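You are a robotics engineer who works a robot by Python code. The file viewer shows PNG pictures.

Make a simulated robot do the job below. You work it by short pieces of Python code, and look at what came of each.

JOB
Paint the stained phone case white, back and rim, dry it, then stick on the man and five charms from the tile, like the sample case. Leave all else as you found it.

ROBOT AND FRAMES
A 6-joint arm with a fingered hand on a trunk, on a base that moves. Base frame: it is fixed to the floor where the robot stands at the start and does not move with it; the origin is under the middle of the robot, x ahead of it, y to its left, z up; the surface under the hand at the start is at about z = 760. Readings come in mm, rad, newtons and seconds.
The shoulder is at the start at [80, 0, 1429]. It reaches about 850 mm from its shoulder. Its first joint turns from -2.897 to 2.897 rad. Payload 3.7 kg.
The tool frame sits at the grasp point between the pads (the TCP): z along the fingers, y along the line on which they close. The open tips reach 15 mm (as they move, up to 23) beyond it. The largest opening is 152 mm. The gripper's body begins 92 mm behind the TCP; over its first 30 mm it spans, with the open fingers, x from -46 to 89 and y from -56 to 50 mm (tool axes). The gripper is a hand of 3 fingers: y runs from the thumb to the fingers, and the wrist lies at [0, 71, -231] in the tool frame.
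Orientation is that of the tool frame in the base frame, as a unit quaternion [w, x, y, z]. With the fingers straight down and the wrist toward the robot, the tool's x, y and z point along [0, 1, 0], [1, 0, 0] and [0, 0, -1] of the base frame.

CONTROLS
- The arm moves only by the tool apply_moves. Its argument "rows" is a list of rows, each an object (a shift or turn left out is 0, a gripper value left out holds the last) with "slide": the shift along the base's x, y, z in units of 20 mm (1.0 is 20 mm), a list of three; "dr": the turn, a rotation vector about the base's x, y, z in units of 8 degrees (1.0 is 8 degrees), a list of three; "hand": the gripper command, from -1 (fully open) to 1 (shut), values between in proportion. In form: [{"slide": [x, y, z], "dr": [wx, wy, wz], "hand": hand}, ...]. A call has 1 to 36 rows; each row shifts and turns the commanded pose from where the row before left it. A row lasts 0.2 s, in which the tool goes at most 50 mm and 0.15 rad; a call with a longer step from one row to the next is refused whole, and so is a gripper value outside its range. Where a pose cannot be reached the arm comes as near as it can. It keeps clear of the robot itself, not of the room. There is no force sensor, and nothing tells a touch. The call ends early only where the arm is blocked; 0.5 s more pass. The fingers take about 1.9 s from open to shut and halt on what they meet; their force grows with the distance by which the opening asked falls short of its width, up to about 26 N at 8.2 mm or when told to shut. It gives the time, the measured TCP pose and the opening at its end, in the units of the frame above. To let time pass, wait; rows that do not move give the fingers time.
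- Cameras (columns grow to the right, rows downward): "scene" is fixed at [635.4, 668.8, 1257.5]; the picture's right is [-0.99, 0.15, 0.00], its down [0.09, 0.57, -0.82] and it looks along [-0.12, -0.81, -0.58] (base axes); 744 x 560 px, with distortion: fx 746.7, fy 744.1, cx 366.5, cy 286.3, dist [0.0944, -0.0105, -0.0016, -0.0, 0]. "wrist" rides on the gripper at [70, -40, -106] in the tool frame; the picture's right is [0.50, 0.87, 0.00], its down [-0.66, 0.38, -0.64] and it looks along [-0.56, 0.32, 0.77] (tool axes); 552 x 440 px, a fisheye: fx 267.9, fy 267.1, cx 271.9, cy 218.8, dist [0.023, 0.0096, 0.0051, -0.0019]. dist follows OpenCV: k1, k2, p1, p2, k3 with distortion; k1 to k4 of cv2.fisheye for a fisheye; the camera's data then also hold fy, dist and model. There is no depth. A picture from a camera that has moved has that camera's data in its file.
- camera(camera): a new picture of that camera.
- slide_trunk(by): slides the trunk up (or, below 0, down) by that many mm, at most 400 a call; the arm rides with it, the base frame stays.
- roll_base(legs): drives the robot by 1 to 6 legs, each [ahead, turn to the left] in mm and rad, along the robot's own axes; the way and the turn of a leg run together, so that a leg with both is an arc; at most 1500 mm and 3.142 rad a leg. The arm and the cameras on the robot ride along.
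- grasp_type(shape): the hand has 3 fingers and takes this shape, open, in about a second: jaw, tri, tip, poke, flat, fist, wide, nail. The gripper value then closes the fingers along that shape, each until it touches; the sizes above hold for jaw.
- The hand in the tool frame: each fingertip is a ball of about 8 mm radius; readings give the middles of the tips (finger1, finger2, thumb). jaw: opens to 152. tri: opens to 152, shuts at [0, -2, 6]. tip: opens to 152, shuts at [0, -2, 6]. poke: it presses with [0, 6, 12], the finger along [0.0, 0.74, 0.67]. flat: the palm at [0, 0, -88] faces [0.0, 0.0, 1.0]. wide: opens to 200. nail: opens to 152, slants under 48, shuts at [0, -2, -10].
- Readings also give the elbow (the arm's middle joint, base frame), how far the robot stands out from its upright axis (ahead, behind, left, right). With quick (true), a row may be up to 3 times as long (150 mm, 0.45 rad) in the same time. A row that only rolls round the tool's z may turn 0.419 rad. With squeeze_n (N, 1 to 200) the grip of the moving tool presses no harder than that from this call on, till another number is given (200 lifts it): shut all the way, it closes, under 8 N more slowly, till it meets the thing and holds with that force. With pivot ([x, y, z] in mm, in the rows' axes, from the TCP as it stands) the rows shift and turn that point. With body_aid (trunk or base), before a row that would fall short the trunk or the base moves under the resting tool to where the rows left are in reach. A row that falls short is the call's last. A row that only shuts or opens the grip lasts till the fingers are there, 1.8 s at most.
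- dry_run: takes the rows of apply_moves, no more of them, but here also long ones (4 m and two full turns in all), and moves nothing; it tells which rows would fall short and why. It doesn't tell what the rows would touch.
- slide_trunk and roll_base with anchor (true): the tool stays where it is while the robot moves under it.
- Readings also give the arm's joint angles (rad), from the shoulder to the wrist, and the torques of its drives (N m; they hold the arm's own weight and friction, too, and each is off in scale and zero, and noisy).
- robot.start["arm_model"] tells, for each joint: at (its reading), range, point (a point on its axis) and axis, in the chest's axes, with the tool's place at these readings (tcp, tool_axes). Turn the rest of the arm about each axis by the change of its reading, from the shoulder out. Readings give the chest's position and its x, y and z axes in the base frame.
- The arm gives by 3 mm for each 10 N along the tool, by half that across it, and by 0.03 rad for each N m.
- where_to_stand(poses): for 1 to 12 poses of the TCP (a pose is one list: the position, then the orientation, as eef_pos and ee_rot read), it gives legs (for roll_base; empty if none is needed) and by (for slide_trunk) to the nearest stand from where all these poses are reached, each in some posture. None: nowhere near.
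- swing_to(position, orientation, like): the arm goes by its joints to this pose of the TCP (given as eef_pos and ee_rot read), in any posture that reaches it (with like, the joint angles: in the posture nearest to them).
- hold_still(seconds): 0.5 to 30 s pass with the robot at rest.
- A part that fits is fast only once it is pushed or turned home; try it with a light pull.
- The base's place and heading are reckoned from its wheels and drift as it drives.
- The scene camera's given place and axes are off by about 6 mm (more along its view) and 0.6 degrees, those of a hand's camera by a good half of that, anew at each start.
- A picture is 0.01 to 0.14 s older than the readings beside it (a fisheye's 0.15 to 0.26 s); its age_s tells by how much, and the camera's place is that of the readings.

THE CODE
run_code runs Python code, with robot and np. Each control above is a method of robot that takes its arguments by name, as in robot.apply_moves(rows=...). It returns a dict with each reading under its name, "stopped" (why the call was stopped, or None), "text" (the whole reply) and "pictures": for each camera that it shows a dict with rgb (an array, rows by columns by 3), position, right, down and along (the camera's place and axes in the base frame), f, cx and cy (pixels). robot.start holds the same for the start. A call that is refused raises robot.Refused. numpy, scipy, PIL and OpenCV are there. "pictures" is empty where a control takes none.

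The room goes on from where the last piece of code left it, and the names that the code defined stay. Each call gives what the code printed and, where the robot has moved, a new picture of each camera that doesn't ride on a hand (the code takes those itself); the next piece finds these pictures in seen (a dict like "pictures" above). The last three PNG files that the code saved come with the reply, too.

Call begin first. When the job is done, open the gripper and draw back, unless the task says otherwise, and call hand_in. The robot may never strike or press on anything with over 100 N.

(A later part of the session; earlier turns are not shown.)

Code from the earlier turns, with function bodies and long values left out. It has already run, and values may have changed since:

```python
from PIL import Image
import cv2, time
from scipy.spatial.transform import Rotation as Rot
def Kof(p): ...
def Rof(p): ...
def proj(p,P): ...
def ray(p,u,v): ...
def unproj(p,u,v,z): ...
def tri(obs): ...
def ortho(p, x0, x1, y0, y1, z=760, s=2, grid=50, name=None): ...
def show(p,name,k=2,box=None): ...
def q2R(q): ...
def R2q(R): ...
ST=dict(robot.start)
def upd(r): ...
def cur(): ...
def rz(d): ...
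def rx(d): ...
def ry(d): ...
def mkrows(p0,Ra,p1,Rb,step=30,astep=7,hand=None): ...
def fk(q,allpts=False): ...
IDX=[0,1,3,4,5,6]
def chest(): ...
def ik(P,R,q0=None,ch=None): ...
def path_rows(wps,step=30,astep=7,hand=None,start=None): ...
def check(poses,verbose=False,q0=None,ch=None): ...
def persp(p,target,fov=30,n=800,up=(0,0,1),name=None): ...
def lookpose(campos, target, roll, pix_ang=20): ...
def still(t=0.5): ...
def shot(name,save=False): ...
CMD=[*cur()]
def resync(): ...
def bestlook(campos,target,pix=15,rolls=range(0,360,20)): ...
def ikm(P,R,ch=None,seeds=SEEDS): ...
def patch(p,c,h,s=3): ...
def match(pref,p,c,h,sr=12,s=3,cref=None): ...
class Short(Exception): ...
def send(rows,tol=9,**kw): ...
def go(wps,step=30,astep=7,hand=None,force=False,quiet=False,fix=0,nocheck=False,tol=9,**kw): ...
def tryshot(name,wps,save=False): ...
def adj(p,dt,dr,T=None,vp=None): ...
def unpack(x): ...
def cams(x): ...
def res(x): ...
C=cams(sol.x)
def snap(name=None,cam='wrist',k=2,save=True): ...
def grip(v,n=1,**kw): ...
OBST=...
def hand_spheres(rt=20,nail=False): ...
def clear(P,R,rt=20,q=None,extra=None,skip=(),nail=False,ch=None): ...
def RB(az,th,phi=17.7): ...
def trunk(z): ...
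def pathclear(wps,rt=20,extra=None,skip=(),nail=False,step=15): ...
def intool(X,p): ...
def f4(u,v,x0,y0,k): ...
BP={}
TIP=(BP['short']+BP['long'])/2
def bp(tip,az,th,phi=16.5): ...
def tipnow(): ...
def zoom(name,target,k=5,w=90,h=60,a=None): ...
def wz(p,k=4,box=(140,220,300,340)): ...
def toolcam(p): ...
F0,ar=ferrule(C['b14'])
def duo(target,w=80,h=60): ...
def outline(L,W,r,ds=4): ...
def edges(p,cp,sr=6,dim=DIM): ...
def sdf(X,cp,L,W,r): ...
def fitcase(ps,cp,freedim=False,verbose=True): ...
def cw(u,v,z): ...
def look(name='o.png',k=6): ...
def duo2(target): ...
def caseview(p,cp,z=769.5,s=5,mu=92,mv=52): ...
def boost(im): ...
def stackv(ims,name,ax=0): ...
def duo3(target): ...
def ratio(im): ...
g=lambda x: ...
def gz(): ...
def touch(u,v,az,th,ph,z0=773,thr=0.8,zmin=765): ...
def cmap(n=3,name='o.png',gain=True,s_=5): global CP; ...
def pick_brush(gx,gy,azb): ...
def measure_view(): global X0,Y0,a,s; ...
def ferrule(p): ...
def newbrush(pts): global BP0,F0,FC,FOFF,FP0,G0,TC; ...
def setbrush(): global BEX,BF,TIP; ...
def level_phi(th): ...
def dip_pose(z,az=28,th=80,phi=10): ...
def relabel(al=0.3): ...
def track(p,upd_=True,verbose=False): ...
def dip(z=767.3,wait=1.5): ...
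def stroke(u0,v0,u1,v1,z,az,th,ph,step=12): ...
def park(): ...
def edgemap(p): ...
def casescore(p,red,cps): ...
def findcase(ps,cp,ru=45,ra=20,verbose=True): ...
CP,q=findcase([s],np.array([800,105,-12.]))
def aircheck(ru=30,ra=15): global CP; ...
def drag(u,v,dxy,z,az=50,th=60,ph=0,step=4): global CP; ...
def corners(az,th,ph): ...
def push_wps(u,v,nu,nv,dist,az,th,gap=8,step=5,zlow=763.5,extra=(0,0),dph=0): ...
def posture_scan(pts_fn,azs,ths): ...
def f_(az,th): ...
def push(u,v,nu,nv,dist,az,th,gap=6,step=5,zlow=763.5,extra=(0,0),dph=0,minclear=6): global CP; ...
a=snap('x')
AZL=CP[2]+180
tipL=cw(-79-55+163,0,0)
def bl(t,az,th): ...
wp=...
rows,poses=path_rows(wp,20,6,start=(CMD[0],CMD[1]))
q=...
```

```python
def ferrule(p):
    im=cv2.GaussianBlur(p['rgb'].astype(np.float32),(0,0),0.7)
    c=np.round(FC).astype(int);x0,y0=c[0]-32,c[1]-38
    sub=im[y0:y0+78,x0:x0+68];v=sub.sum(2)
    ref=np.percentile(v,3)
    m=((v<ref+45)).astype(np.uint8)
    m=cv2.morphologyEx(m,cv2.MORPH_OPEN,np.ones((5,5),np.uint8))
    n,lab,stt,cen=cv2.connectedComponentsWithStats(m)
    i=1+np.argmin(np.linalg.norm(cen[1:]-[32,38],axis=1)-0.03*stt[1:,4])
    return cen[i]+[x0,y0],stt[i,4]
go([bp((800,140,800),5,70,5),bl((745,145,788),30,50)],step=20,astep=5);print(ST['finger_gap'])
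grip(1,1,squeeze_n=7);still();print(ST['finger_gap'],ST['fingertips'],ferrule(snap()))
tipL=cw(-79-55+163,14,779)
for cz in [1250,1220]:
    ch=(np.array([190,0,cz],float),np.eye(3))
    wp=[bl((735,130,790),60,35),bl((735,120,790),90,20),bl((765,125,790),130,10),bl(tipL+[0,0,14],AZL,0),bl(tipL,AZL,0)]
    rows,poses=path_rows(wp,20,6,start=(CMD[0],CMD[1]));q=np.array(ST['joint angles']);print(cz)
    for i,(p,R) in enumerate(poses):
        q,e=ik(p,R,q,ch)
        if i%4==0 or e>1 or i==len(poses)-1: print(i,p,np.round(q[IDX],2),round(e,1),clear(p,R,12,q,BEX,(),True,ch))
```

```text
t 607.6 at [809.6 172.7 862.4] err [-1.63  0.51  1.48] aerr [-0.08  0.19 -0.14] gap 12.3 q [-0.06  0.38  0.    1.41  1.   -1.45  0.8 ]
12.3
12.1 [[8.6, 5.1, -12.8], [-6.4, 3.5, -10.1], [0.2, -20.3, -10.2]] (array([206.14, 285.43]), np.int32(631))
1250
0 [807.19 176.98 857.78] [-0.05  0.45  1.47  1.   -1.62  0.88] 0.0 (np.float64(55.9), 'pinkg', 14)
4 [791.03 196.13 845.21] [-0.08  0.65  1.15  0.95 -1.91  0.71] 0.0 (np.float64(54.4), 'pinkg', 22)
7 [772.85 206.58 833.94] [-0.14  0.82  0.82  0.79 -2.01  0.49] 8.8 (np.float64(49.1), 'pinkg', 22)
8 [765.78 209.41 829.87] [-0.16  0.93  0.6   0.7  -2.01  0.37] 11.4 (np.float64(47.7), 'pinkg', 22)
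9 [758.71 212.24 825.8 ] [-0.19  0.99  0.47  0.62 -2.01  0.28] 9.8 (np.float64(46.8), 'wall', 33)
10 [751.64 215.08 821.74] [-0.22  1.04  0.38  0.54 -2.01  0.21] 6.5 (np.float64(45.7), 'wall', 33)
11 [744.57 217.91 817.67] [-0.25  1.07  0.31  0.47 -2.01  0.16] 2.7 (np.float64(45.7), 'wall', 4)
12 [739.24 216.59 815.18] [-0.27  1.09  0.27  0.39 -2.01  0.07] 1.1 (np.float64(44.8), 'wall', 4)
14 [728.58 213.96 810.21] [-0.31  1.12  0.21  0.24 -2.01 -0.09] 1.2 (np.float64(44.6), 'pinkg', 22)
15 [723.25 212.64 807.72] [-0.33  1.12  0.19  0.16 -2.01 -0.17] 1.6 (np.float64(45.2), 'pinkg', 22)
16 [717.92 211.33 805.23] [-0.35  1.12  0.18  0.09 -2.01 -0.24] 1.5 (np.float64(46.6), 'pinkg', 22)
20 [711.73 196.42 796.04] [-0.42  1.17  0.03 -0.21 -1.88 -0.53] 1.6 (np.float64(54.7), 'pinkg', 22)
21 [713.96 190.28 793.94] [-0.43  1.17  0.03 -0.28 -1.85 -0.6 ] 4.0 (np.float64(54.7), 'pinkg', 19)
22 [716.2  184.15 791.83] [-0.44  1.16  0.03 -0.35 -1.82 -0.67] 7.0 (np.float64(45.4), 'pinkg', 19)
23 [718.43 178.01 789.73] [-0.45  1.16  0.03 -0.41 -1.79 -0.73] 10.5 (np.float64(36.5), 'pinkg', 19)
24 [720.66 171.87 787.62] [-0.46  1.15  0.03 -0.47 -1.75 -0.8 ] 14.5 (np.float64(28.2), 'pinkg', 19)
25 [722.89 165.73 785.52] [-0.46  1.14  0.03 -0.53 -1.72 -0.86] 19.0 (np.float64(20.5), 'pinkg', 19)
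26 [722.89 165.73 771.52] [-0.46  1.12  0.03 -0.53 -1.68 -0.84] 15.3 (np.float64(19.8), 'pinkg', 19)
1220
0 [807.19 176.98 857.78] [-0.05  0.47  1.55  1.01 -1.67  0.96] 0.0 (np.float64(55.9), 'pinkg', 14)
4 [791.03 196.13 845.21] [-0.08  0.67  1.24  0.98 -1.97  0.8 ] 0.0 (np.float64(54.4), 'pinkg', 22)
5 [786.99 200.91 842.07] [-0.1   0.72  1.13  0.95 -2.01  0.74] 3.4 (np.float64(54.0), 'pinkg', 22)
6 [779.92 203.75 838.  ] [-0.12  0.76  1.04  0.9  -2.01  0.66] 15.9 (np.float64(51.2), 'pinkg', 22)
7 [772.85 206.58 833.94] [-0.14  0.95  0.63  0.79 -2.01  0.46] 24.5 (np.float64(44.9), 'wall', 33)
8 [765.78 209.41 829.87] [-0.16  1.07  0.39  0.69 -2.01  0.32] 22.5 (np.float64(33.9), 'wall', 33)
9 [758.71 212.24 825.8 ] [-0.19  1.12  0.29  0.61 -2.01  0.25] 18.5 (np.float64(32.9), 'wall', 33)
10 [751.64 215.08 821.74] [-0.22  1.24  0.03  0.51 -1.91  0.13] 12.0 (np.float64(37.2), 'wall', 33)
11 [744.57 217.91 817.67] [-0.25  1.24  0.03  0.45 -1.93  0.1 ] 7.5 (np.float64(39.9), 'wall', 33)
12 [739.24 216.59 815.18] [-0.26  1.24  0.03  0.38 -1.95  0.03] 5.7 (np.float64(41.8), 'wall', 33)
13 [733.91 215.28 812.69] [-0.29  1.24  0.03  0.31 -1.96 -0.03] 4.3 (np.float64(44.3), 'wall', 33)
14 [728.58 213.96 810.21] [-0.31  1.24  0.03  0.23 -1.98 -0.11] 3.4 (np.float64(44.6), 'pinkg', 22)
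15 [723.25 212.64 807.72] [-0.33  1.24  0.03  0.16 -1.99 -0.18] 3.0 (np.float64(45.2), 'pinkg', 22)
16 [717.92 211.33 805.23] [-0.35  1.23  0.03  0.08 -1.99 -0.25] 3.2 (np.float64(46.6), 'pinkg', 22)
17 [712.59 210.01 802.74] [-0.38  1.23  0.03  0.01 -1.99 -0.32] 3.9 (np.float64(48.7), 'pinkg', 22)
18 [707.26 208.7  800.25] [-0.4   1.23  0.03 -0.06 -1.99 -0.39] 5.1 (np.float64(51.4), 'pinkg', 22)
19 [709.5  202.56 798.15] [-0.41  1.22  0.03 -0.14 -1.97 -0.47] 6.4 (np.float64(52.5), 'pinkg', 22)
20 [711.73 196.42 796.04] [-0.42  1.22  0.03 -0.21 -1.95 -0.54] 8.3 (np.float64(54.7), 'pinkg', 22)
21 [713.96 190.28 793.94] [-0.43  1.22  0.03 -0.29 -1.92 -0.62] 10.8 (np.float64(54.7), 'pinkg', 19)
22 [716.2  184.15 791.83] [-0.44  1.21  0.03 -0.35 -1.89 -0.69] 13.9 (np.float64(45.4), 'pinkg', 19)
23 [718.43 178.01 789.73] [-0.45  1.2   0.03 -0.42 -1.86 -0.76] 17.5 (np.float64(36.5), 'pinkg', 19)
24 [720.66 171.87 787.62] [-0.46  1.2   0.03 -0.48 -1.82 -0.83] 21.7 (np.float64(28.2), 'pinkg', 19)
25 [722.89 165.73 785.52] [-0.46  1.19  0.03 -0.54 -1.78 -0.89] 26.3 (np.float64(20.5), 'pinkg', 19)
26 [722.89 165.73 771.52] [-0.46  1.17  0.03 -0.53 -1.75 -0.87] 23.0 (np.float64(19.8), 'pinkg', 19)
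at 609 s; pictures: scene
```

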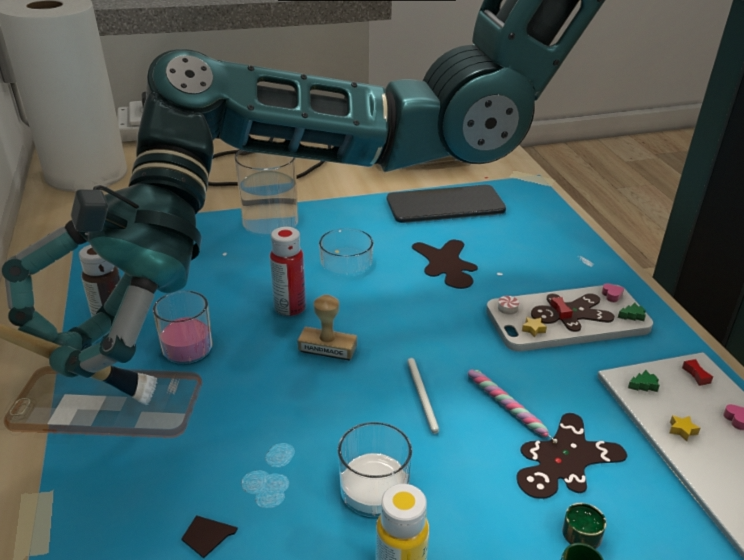

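```python
import inspect
s=snap('now',cam='scene',save=False);Image.fromarray(s['rgb']).resize((1488,1120),Image.LANCZOS).save('a.png')
w=shot('noww',save=False);Image.fromarray(w['rgb']).resize((1104,880),Image.LANCZOS).save('b.png')
print({k:ST[k] for k in ST if k not in ('text','pictures')})
```

```text
{'stopped': None, 't': 609.3, 'eef_pos': [809.6, 172.8, 862.6], 'ee_rot': [-0.107, 0.872, 0.239, 0.415], 'finger_gap': 12.1, 'shape': 'nail', 'fingertips': [[8.6, 5.1, -12.8], [-6.2, 3.7, -9.7], [0.2, -20.3, -10.2]], 'joint angles': [-0.058, 0.38, 0.0, 1.41, 1.004, -1.449, 0.803], 'joint torques': [0.36, 11.88, 0.97, 5.24, 0.84, 0.53, -0.07], 'elbow': [427.7, 8.5, 982.5], 'trunk travel left (down, up)': [-651.0, 189.0], 'robot x, y, heading': [191.8, -0.1, -0.004], 'stands out': [647.0, 268.0, 304.0, 304.0], 'chest position': [189.8, -0.7, 1290.1], 'chest axes': [[1.0, -0.0016, -0.0001], [0.0016, 1.0, 0.0], [0.0001, 0.0, 1.0]], 'arm_model': {'at': [0.3379, 0.68557, 0.0, 0.66602, -0.23771, -2.0101, -0.36565], 'range': [[-2.86234, 2.86234], [-1.15192, 2.16421], [0.0, 0.0], [0.03491, 2.56563], [-2.86234, 2.86234], [-2.00713, 0.95993], [-3.00197, 3.00197]], 'point': [[79.9, 0.1, 98.3], [80.0, 0.1, 0.1], [141.1, -21.4, -79.2], [309.4, -80.6, -241.9], [379.3, -105.2, -294.4], [543.2, -162.8, -333.1], [498.2, -162.8, -386.7]], 'axis': [[0.0, -0.0001, -1.0], [-0.3316, -0.9434, 0.0], [0.0, 0.0, 0.0], [-0.3316, -0.9434, 0.0], [0.9208, -0.3237, -0.2175], [-0.2739, -0.9339, 0.2299], [-0.6428, 0.0, -0.7661]], 'slides': [False, False, False, False, False, False, False], 'tcp': [472.5, -162.8, -563.6], 'tool_axes': [[0.0, 1.0, 0.0], [1.0, 0.0, 0.0], [0.0, 0.0, -1.0]]}, "joints allow a turn about the tool's z of": [1.745, -4.014], 'out of reach, approached as far as the arm can': 'row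 1 (row 1: joint 5 at its end (1 is at the shoulder); short by 3.0 mm and 0.052 rad)'}
at 609 s; pictures: scene, a.png, b.png
```

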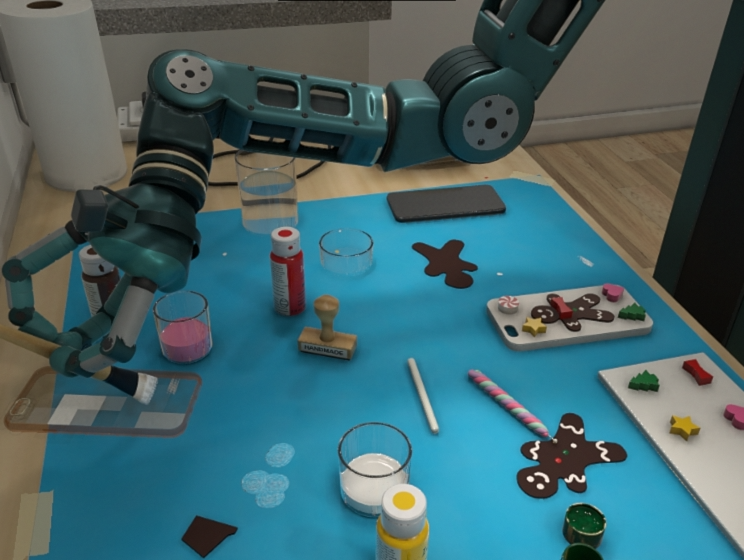

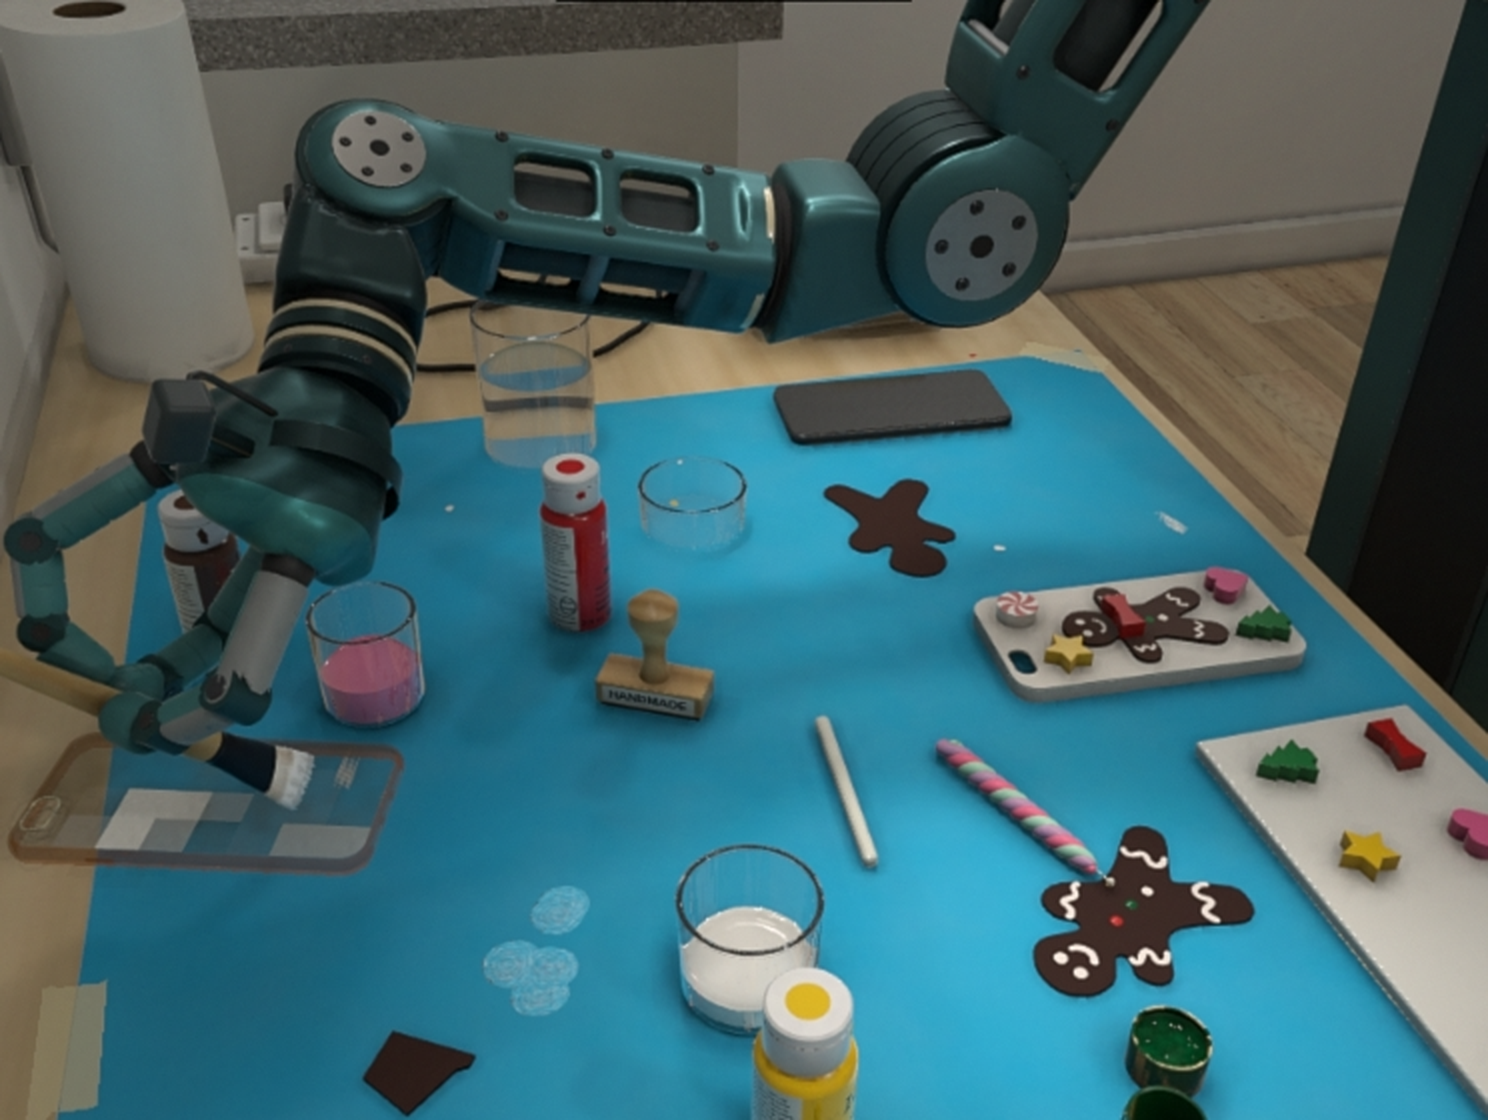

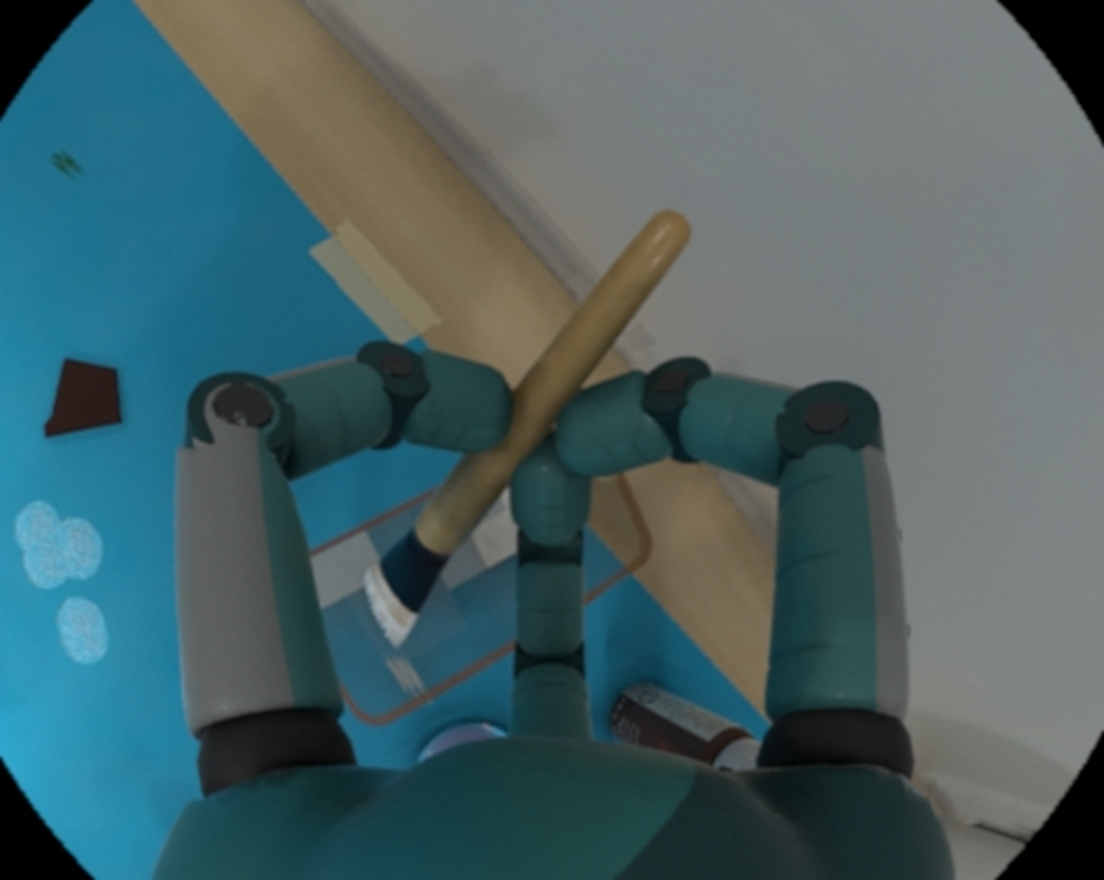

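```python
still();relabel();print(track(snap(),verbose=True))
go([(CMD[0]+[0,0,45],None)],quiet=True)
print(pathclear([dip_pose(830)],12,BEX,nail=True)[:2])
dip()
print(ST['finger_gap'],track(snap(),verbose=True))
p,e,n,ph=push_wps(79,0,1,0,35,0,85,6,5,763.5)
up=np.array([0,0,1.])
wp=[bp((700,180,840),0,85,ph),bp(p+up*40,0,85,ph),bp(p,0,85,ph),bp(e,0,85,ph)]
print(p,e,ph,corners(0,85,ph));print(pathclear(wp,12,BEX,nail=True))
for w_ in wp: print(w_[0],clear(w_[0],w_[1],12,None,BEX,nail=True))
print(OBST)
```

```text
ferrule [205.97 285.71] 635 tip moved in hand [ 0.06 -2.33  0.99]
[205.97 285.71]
((np.float64(30.0), 'whiteg', 22, array([607., 274., 926.])), np.float64(0.0))
ferrule [205.62 286.06] 595 tip moved in hand [ 0.02 -0.28 -0.55]
12.1 [205.62 286.06]
[884.23 120.49 763.5 ] [844.09 128.86 763.5 ] 16.510126051980478 [[  9.06  10.59  -0.  ]
 [ -9.06 -10.59   0.  ]]
((np.float64(16.4), 'wall', 27, array([900., 140., 903.])), np.float64(0.0), array([-0.22,  0.24,  0.  ,  1.22,  1.2 , -0.48,  0.08]))
[716.19 199.73 939.17] (np.float64(92.8), 'whiteg', 0)
[900.42 140.22 902.67] (np.float64(16.4), 'wall', 27)
[900.42 140.22 862.67] (np.float64(16.4), 'wall', 27)
[860.28 148.59 862.67] (np.float64(17.4), 'red', 4)
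{'brown': (799, 10, 19, 858), 'red': (614, 1, 19, 858), 'yellow': (557, 352, 19, 858), 'green': (456, 407, 19, 856), 'pinkb': (352, 432, 24, 860), 'water': (626, -183, 37, 860), 'pinkg': (721, 58, 27, 816), 'dish': (542, -80, 30, 790), 'stamp': (581, 79, 36, 822), 'whiteg': (562, 264, 29, 811), 'towel': (884, -365, 60, 1020), 'whiteb': (578, 662, 19, 858), 'cap': (405, 328, 17, 782), 'socket': (790, -510, 65, 820), 'wall': (np.float64(5911.820251299121), np.float64(448.7823687206265), 5000, 2000)}
at 619 s; pictures: scene
```

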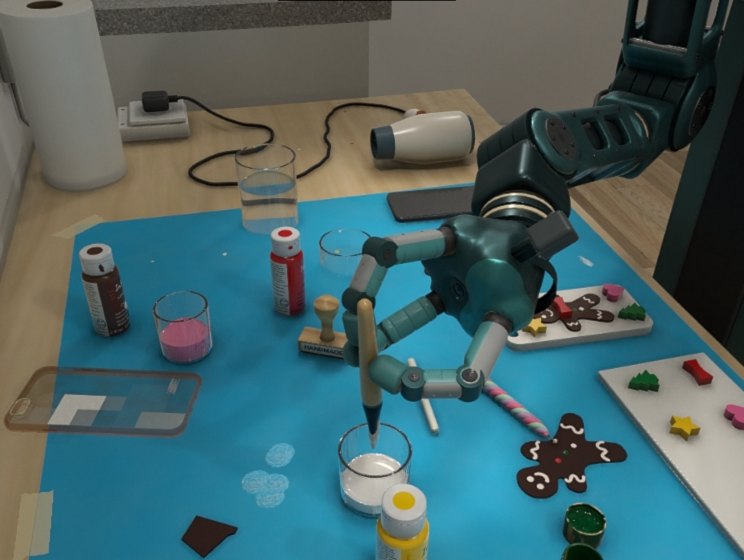

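```python
go([bp((690,190,840),0,85,16.5)],step=25,quiet=True)
push(79,0,1,0,35,0,85,step=4)
s=look('o.png')
w=shot('x');Image.fromarray(w['rgb']).resize((1104,880),Image.LANCZOS).save('b.png')
```

```text
t629 defl [-0.49 -0.97] air [-1.88  6.67] moved [-33.16   6.84   1.07] now [755.86 134.71 -10.71] gap 12.3 clear (np.float64(16.4), 'wall')
at 630 s; pictures: scene, o.png, b.png
```

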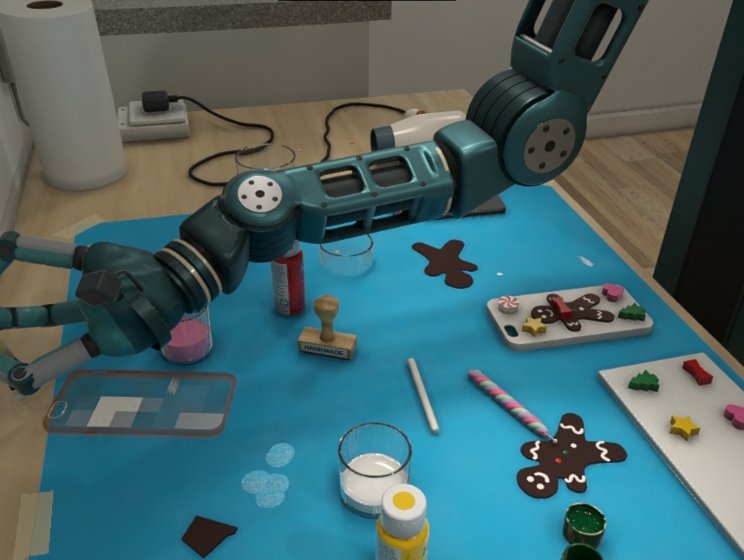

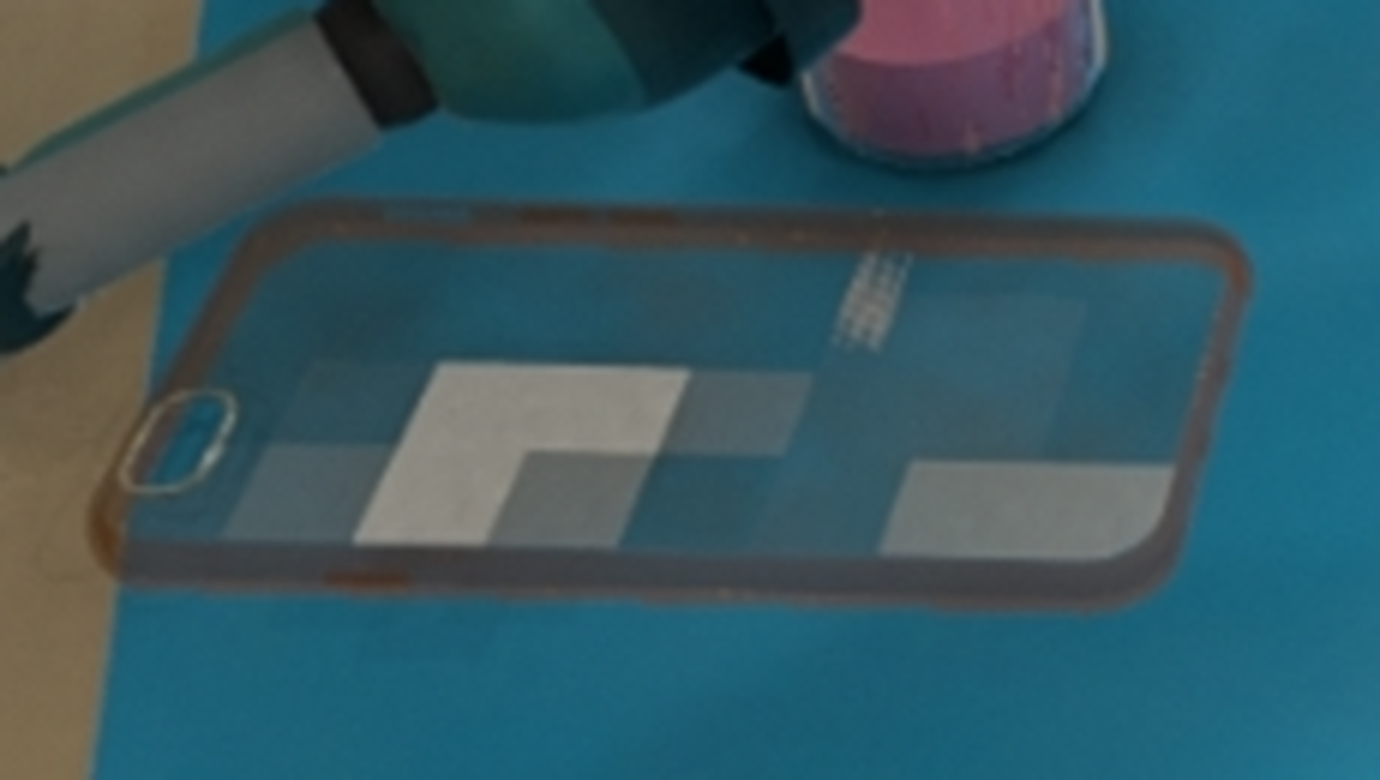

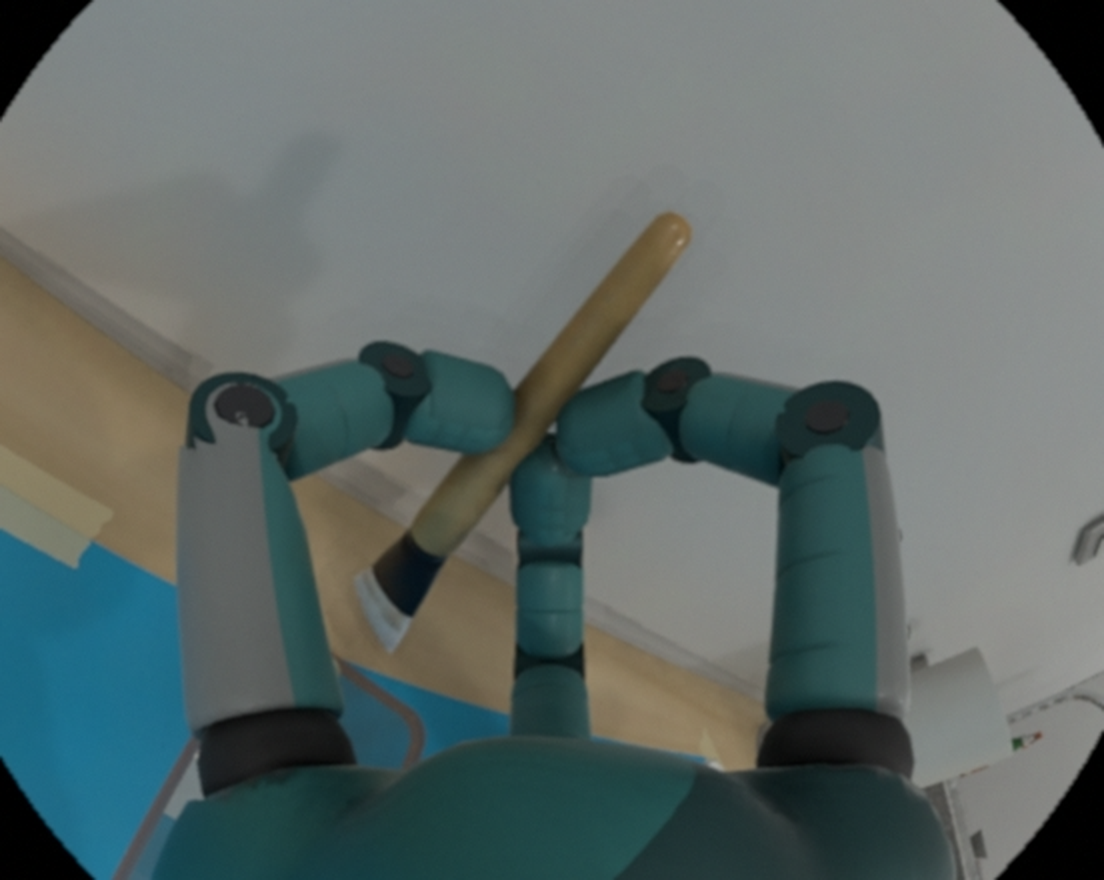

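```python
for az,th in [(0,85),(0,75),(0,65),(-10,75),(15,65)]:
    p,e,n,ph=push_wps(79,0,1,0,45,az,th,6,5,763.5,extra=(0,10))
    wp=[bp(p+up*22,az,th,ph),bp(p,az,th,ph),bp(e,az,th,ph)]
    print(az,th,ph,pathclear(wp,12,BEX,nail=True))
push(79,0,1,0,45,0,75,step=4,extra=(0,10))
s=look('o.png')
```

```text
0 85 16.51209060802905 ((np.float64(15.9), 'red', 4, array([868., 149., 863.])), np.float64(0.0), array([-0.3 ,  0.13,  0.  ,  1.36,  1.1 , -0.42,  0.17]))
0 75 7.604698602129467 ((np.float64(22.5), 'wall', 27, array([885., 133., 882.])), np.float64(0.0), array([-0.23,  0.18,  0.  ,  1.4 ,  1.  , -0.57,  0.51]))
0 65 -2.5900011164898866 ((np.float64(-2.4), 'wall', 27, array([902., 114., 874.])), np.float64(0.0), array([-0.17,  0.24,  0.  ,  1.38,  0.98, -0.67,  0.77]))
-10 75 7.604698602129467 ((np.float64(18.4), 'wall', 27, array([887., 125., 882.])), np.float64(0.0), array([-0.33,  0.18,  0.  ,  1.39,  0.64, -0.37,  0.9 ]))
15 65 -2.5900011164898866 ((np.float64(-0.4), 'wall', 27, array([901., 130., 874.])), np.float64(0.0), array([-0.07,  0.3 ,  0.  ,  1.28,  1.18, -0.98,  0.5 ]))
t637 defl [ 0.05 -0.66] air [-3.04  5.86] moved [-42.57   8.55   2.58] now [713.3  143.26  -8.13] gap 12.3 clear (np.float64(22.5), 'wall')
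at 638 s; pictures: scene, o.png
```

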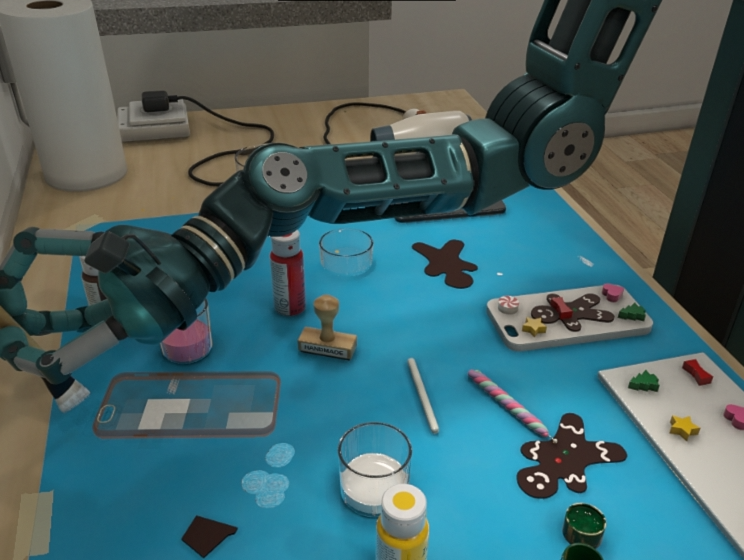

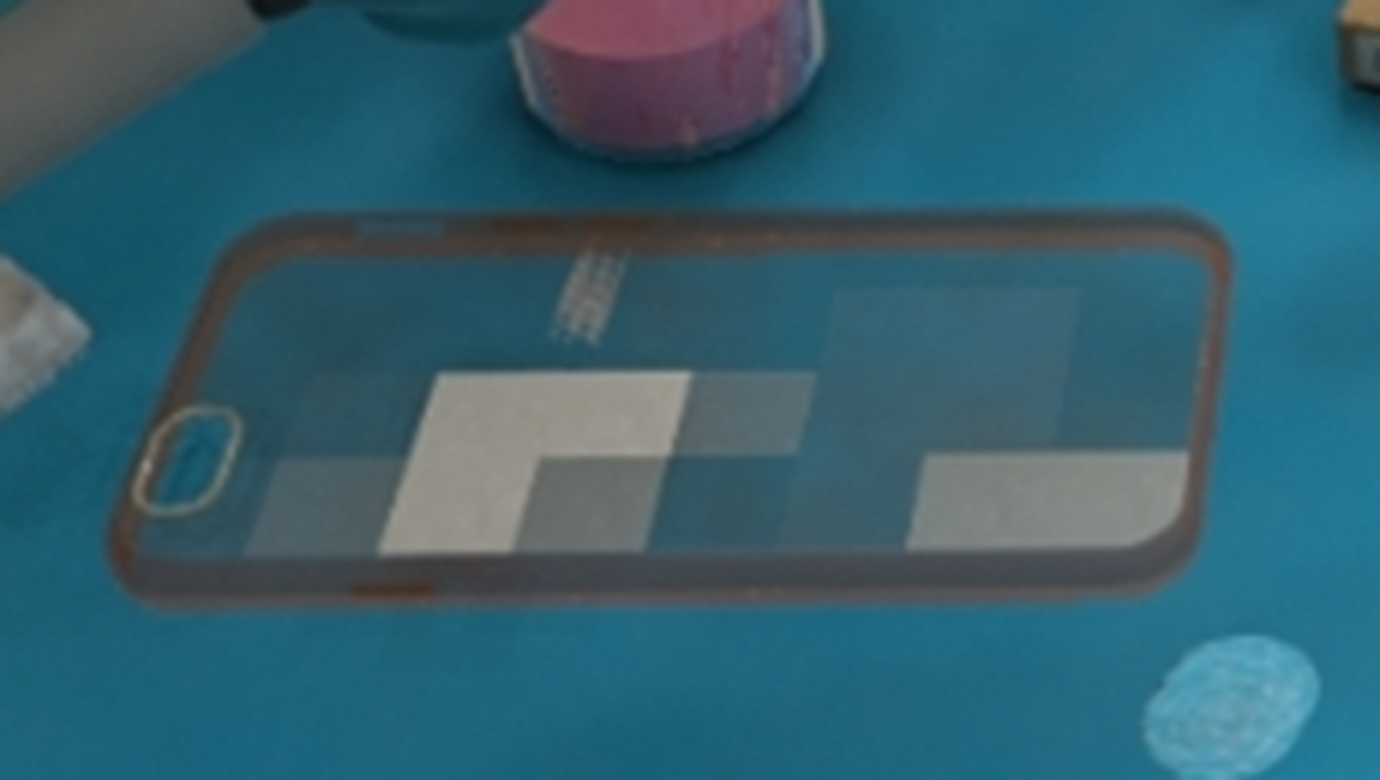

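```python
def BW():
    a=BP['end']-TIP;a=a/np.linalg.norm(a);w=BP['long']-BP['short'];w=w-a*(a@w);w/=np.linalg.norm(w)
    return np.stack([a,w,np.cross(a,w)],1)
def RW(psi,th,tilt=0):
    # wide edge along azimuth psi, handle leaning to azimuth psi-90, elevation th
    p=np.radians(psi);t=np.radians(th)
    w=np.array([np.cos(p),np.sin(p),0]);h=np.array([np.sin(p),-np.cos(p),0])
    a=h*np.cos(t)+np.array([0,0,np.sin(t)]);n=np.cross(a,w)
    M=np.stack([a,w,n],1)
    return Rot.from_rotvec(n*np.radians(tilt)).as_matrix()@M
def wp_(tip,psi,th,tilt=0):
    R=RW(psi,th,tilt)@BW().T
    return np.asarray(tip,float)-R@TIP,R
print(BP,TIP,BW())
q0=np.array(ST['joint angles'])
for th in [35,50,65,80,95,110]:
    out=[]
    for psi in range(0,360,20):
        P,R=wp_((713,165,769),psi,th)
        q,e=ik(P,R,q0)
        if e>0.5:
            for k in range(6):
                q,e=ik(P,R,q0+np.random.randn(7)*[.3,.2,0,.3,1,.4,1.5])
                if e<0.5: break
        c=clear(P,R,12,q,BEX,nail=True)
        if e<0.5: out.append('%d:%d(%s) j5 %.1f j6 %.1f j7 %.1f'%(psi,c[0],c[1],q[4],q[5],q[6]))
    print(th,'\n  '+'\n  '.join(out))
```

```text
{'end': array([56.5 , -5.66, -5.86]), 'short': array([-96.73, -26.2 ,  -1.24]), 'long': array([-105.09,   -6.92,  -19.55])} [-100.91  -16.56  -10.39] [[ 1.   -0.03 -0.07]
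 [ 0.07  0.74  0.67]
 [ 0.03 -0.67  0.74]]
35 
  240:-14(stamp) j5 2.4 j6 -1.1 j7 -2.1
50 
  220:-20(whiteg) j5 0.1 j6 0.7 j7 0.7
  240:-14(stamp) j5 2.3 j6 -0.9 j7 -1.6
  260:-59(stamp) j5 1.8 j6 -1.4 j7 -1.4
65 
  200:-31(whiteg) j5 1.0 j6 0.8 j7 0.2
  220:-7(whiteg) j5 0.2 j6 0.4 j7 0.9
  240:-23(stamp) j5 2.1 j6 -0.8 j7 -1.1
  260:-46(stamp) j5 1.7 j6 -1.4 j7 -0.9
  280:-44(stamp) j5 1.5 j6 -1.8 j7 -1.0
80 
  200:0(whiteg) j5 1.2 j6 0.6 j7 0.2
  220:20(stamp) j5 0.0 j6 0.3 j7 1.3
  240:-14(stamp) j5 1.9 j6 -0.7 j7 -0.6
  260:-20(stamp) j5 1.6 j6 -1.3 j7 -0.5
  280:-41(red) j5 1.5 j6 -1.8 j7 -0.6
95 
  160:-39(yellow) j5 -1.6 j6 -1.4 j7 -2.7
  180:14(whiteg) j5 -1.7 j6 -1.0 j7 -2.9
  200:32(whiteg) j5 1.4 j6 0.5 j7 0.2
  220:19(stamp) j5 2.3 j6 -0.1 j7 -0.7
  240:5(stamp) j5 1.7 j6 -0.8 j7 -0.1
  260:-26(red) j5 1.6 j6 -1.3 j7 -0.1
  280:-15(red) j5 1.5 j6 -1.8 j7 -0.2
110 
  160:-5(yellow) j5 -1.6 j6 -1.3 j7 -2.7
  180:37(whiteg) j5 1.6 j6 0.9 j7 0.3
  200:30(pinkg) j5 1.6 j6 0.4 j7 0.2
  220:25(stamp) j5 1.5 j6 -0.2 j7 0.4
  240:5(red) j5 1.5 j6 -0.9 j7 0.3
  260:-15(red) j5 1.5 j6 -1.4 j7 0.2
  280:18(pinkg) j5 1.5 j6 -1.7 j7 0.1
at 638 s; pictures: none, as the robot has not moved
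```

```python
def BW():
    w=BP['long']-BP['short'];w=w/np.linalg.norm(w);a=BP['end']-TIP;a=a-w*(a@w);a/=np.linalg.norm(a)
    return np.stack([a,w,np.cross(a,w)],1)
def scan(tip,ths=(35,50,65,80,95,110,125,140),tilt=0):
  q0=np.array(ST['joint angles'])
  for th in ths:
    out=[]
    for psi in range(0,360,15):
        P,R=wp_(tip,psi,th,tilt)
        c=clear(P,R,12,None,BEX,nail=True)
        if c[0]<-10 or R[2,2]>0.1: continue
        q,e=ik(P,R,q0)
        if e>0.5:
            for k in range(5):
                q,e=ik(P,R,q0+np.random.randn(7)*[.3,.2,0,.3,1,.4,1.5])
                if e<0.5: break
        c=clear(P,R,12,q,BEX,nail=True)
        if e<0.5: out.append('%d:%d(%s) j5 %.1f j6 %.1f j7 %.1f  axis %s'%(psi,c[0],c[1],q[4],q[5],q[6],R@BF[:,0]))
    print(th,'\n  '+'\n  '.join(out))
scan((713,165,769))
```

```text
35 
  
50 
  
65 
  
80 
  180:-4(yellow) j5 -1.4 j6 -1.0 j7 2.9  axis [0.27 0.17 0.95]
  195:27(whiteg) j5 -1.3 j6 -0.7 j7 2.7  axis [0.22 0.23 0.95]
  210:24(whiteg) j5 -1.0 j6 -0.4 j7 2.4  axis [0.15 0.28 0.95]
  225:30(whiteg) j5 0.2 j6 -0.2 j7 1.1  axis [0.07 0.31 0.95]
  240:21(stamp) j5 1.1 j6 -0.6 j7 0.1  axis [-0.01  0.32  0.95]
  255:7(stamp) j5 1.3 j6 -1.0 j7 -0.2  axis [-0.09  0.3   0.95]
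  300:2(red) j5 1.2 j6 -1.9 j7 -0.6  axis [-0.28  0.15  0.95]
95 
  180:43(yellow) j5 -1.2 j6 -0.9 j7 2.9  axis [ 0.27 -0.08  0.96]
  195:55(pinkg) j5 -1.0 j6 -0.7 j7 2.6  axis [ 0.28 -0.01  0.96]
  210:52(pinkg) j5 -0.4 j6 -0.4 j7 2.0  axis [0.28 0.06 0.96]
  225:47(pinkg) j5 0.6 j6 -0.5 j7 0.9  axis [0.25 0.13 0.96]
  240:36(stamp) j5 1.1 j6 -0.8 j7 0.4  axis [0.21 0.19 0.96]
  255:17(red) j5 1.2 j6 -1.2 j7 0.2  axis [0.15 0.24 0.96]
  270:13(red) j5 1.3 j6 -1.5 j7 0.0  axis [0.08 0.27 0.96]
  285:23(red) j5 1.3 j6 -1.8 j7 -0.1  axis [0.01 0.28 0.96]
  300:26(pinkg) j5 1.2 j6 -2.0 j7 -0.3  axis [-0.06  0.28  0.96]
110 
  180:35(pinkg) j5 2.1 j6 0.8 j7 -0.2  axis [ 0.27 -0.33  0.9 ]
  195:34(pinkg) j5 -0.6 j6 -0.6 j7 2.5  axis [ 0.35 -0.25  0.9 ]
  210:34(pinkg) j5 0.1 j6 -0.5 j7 1.7  axis [ 0.4  -0.15  0.9 ]
  225:31(pinkg) j5 0.8 j6 -0.7 j7 1.0  axis [ 0.42 -0.04  0.9 ]
  240:32(pinkg) j5 1.1 j6 -1.0 j7 0.7  axis [0.42 0.07 0.9 ]
  255:33(red) j5 1.2 j6 -1.3 j7 0.5  axis [0.39 0.18 0.9 ]
  270:37(red) j5 1.2 j6 -1.6 j7 0.3  axis [0.33 0.27 0.9 ]
  285:40(pinkg) j5 1.2 j6 -1.8 j7 0.1  axis [0.25 0.35 0.9 ]
  300:37(brown) j5 1.1 j6 -2.0 j7 -0.2  axis [0.15 0.4  0.9 ]
125 
  180:15(pinkg) j5 2.3 j6 0.7 j7 -0.2  axis [ 0.27 -0.55  0.79]
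  195:15(pinkg) j5 -0.2 j6 -0.5 j7 2.3  axis [ 0.4  -0.46  0.79]
  210:17(pinkg) j5 0.6 j6 -0.6 j7 1.5  axis [ 0.51 -0.34  0.79]
  225:17(pinkg) j5 1.0 j6 -0.8 j7 1.1  axis [ 0.58 -0.2   0.79]
  240:23(pinkg) j5 1.2 j6 -1.1 j7 0.8  axis [ 0.61 -0.04  0.79]
  255:31(pinkg) j5 1.2 j6 -1.4 j7 0.7  axis [0.6  0.12 0.79]
  270:40(pinkg) j5 1.2 j6 -1.6 j7 0.5  axis [0.55 0.27 0.79]
  285:43(brown) j5 1.2 j6 -1.8 j7 0.2  axis [0.46 0.4  0.79]
140 
  105:19(stamp) j5 -1.2 j6 -1.8 j7 -2.1  axis [-0.64 -0.45  0.62]
  120:16(stamp) j5 -1.3 j6 -1.6 j7 -2.3  axis [-0.5  -0.6   0.62]
  165:0(pinkg) j5 2.1 j6 0.8 j7 0.3  axis [ 0.07 -0.78  0.62]
  180:-1(pinkg) j5 2.6 j6 0.5 j7 -0.2  axis [ 0.27 -0.74  0.62]
  195:1(pinkg) j5 0.3 j6 -0.5 j7 2.1  axis [ 0.45 -0.64  0.62]
  210:3(pinkg) j5 0.9 j6 -0.7 j7 1.4  axis [ 0.6  -0.5   0.62]
  225:8(pinkg) j5 1.1 j6 -1.0 j7 1.2  axis [ 0.71 -0.33  0.62]
  240:15(pinkg) j5 1.2 j6 -1.2 j7 1.0  axis [ 0.77 -0.13  0.62]
  255:27(pinkg) j5 1.3 j6 -1.5 j7 0.8  axis [0.78 0.07 0.62]
  270:36(brown) j5 1.2 j6 -1.7 j7 0.5  axis [0.74 0.27 0.62]
at 638 s; pictures: none, as the robot has not moved
```

```python
def tippath(pts,psi,th,tilt=0,**kw):
    # pts: world tip positions, one row each
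    rows=[];P=CMD[0].copy();Rr=CMD[1]
    for t in pts:
        Pn=wp_(t,psi,th,tilt)[0];rows.append({'slide':((Pn-P)/20).tolist()});P=Pn
    return send(rows,**kw)
psi=270+CP[2];th=108
go([wp_(cw(88,0,785),psi,th)],step=15,quiet=True,fix=1);still();relabel();track(snap())
go([wp_(cw(87,0,764),psi,th)],step=6,quiet=True);still();print(tipnow(),cw(87,0,764))
a1=snap('x')
pts=[]
u=85
for k in range(12):
    sg=1 if k%2==0 else -1
    pts+= [cw(u-0.4,sg*0,764),cw(u-0.8,sg*16,764)];u-=0.8
tippath(pts,psi,th)
a2=shot('x')
go([wp_(cw(u+8,-16,764),psi,th),wp_(cw(u+12,-16,790),psi,th)],step=8,quiet=True)
print(aircheck(),CP,ST['finger_gap'])
a3=shot('x')
stackv([wz(x,3,(130,220,290,400)) for x in (a1,a2,a3)],'b.png',1)
s=look('o.png')
```

```text
[798.22 130.57 763.57] [799.42 130.96 764.  ]
(array([201.92, 288.14]), array([-7.44,  1.03,  0.05])) [705.86 144.29  -8.08] 12.3
at 650 s; pictures: scene, x.png, b.png, o.png
```

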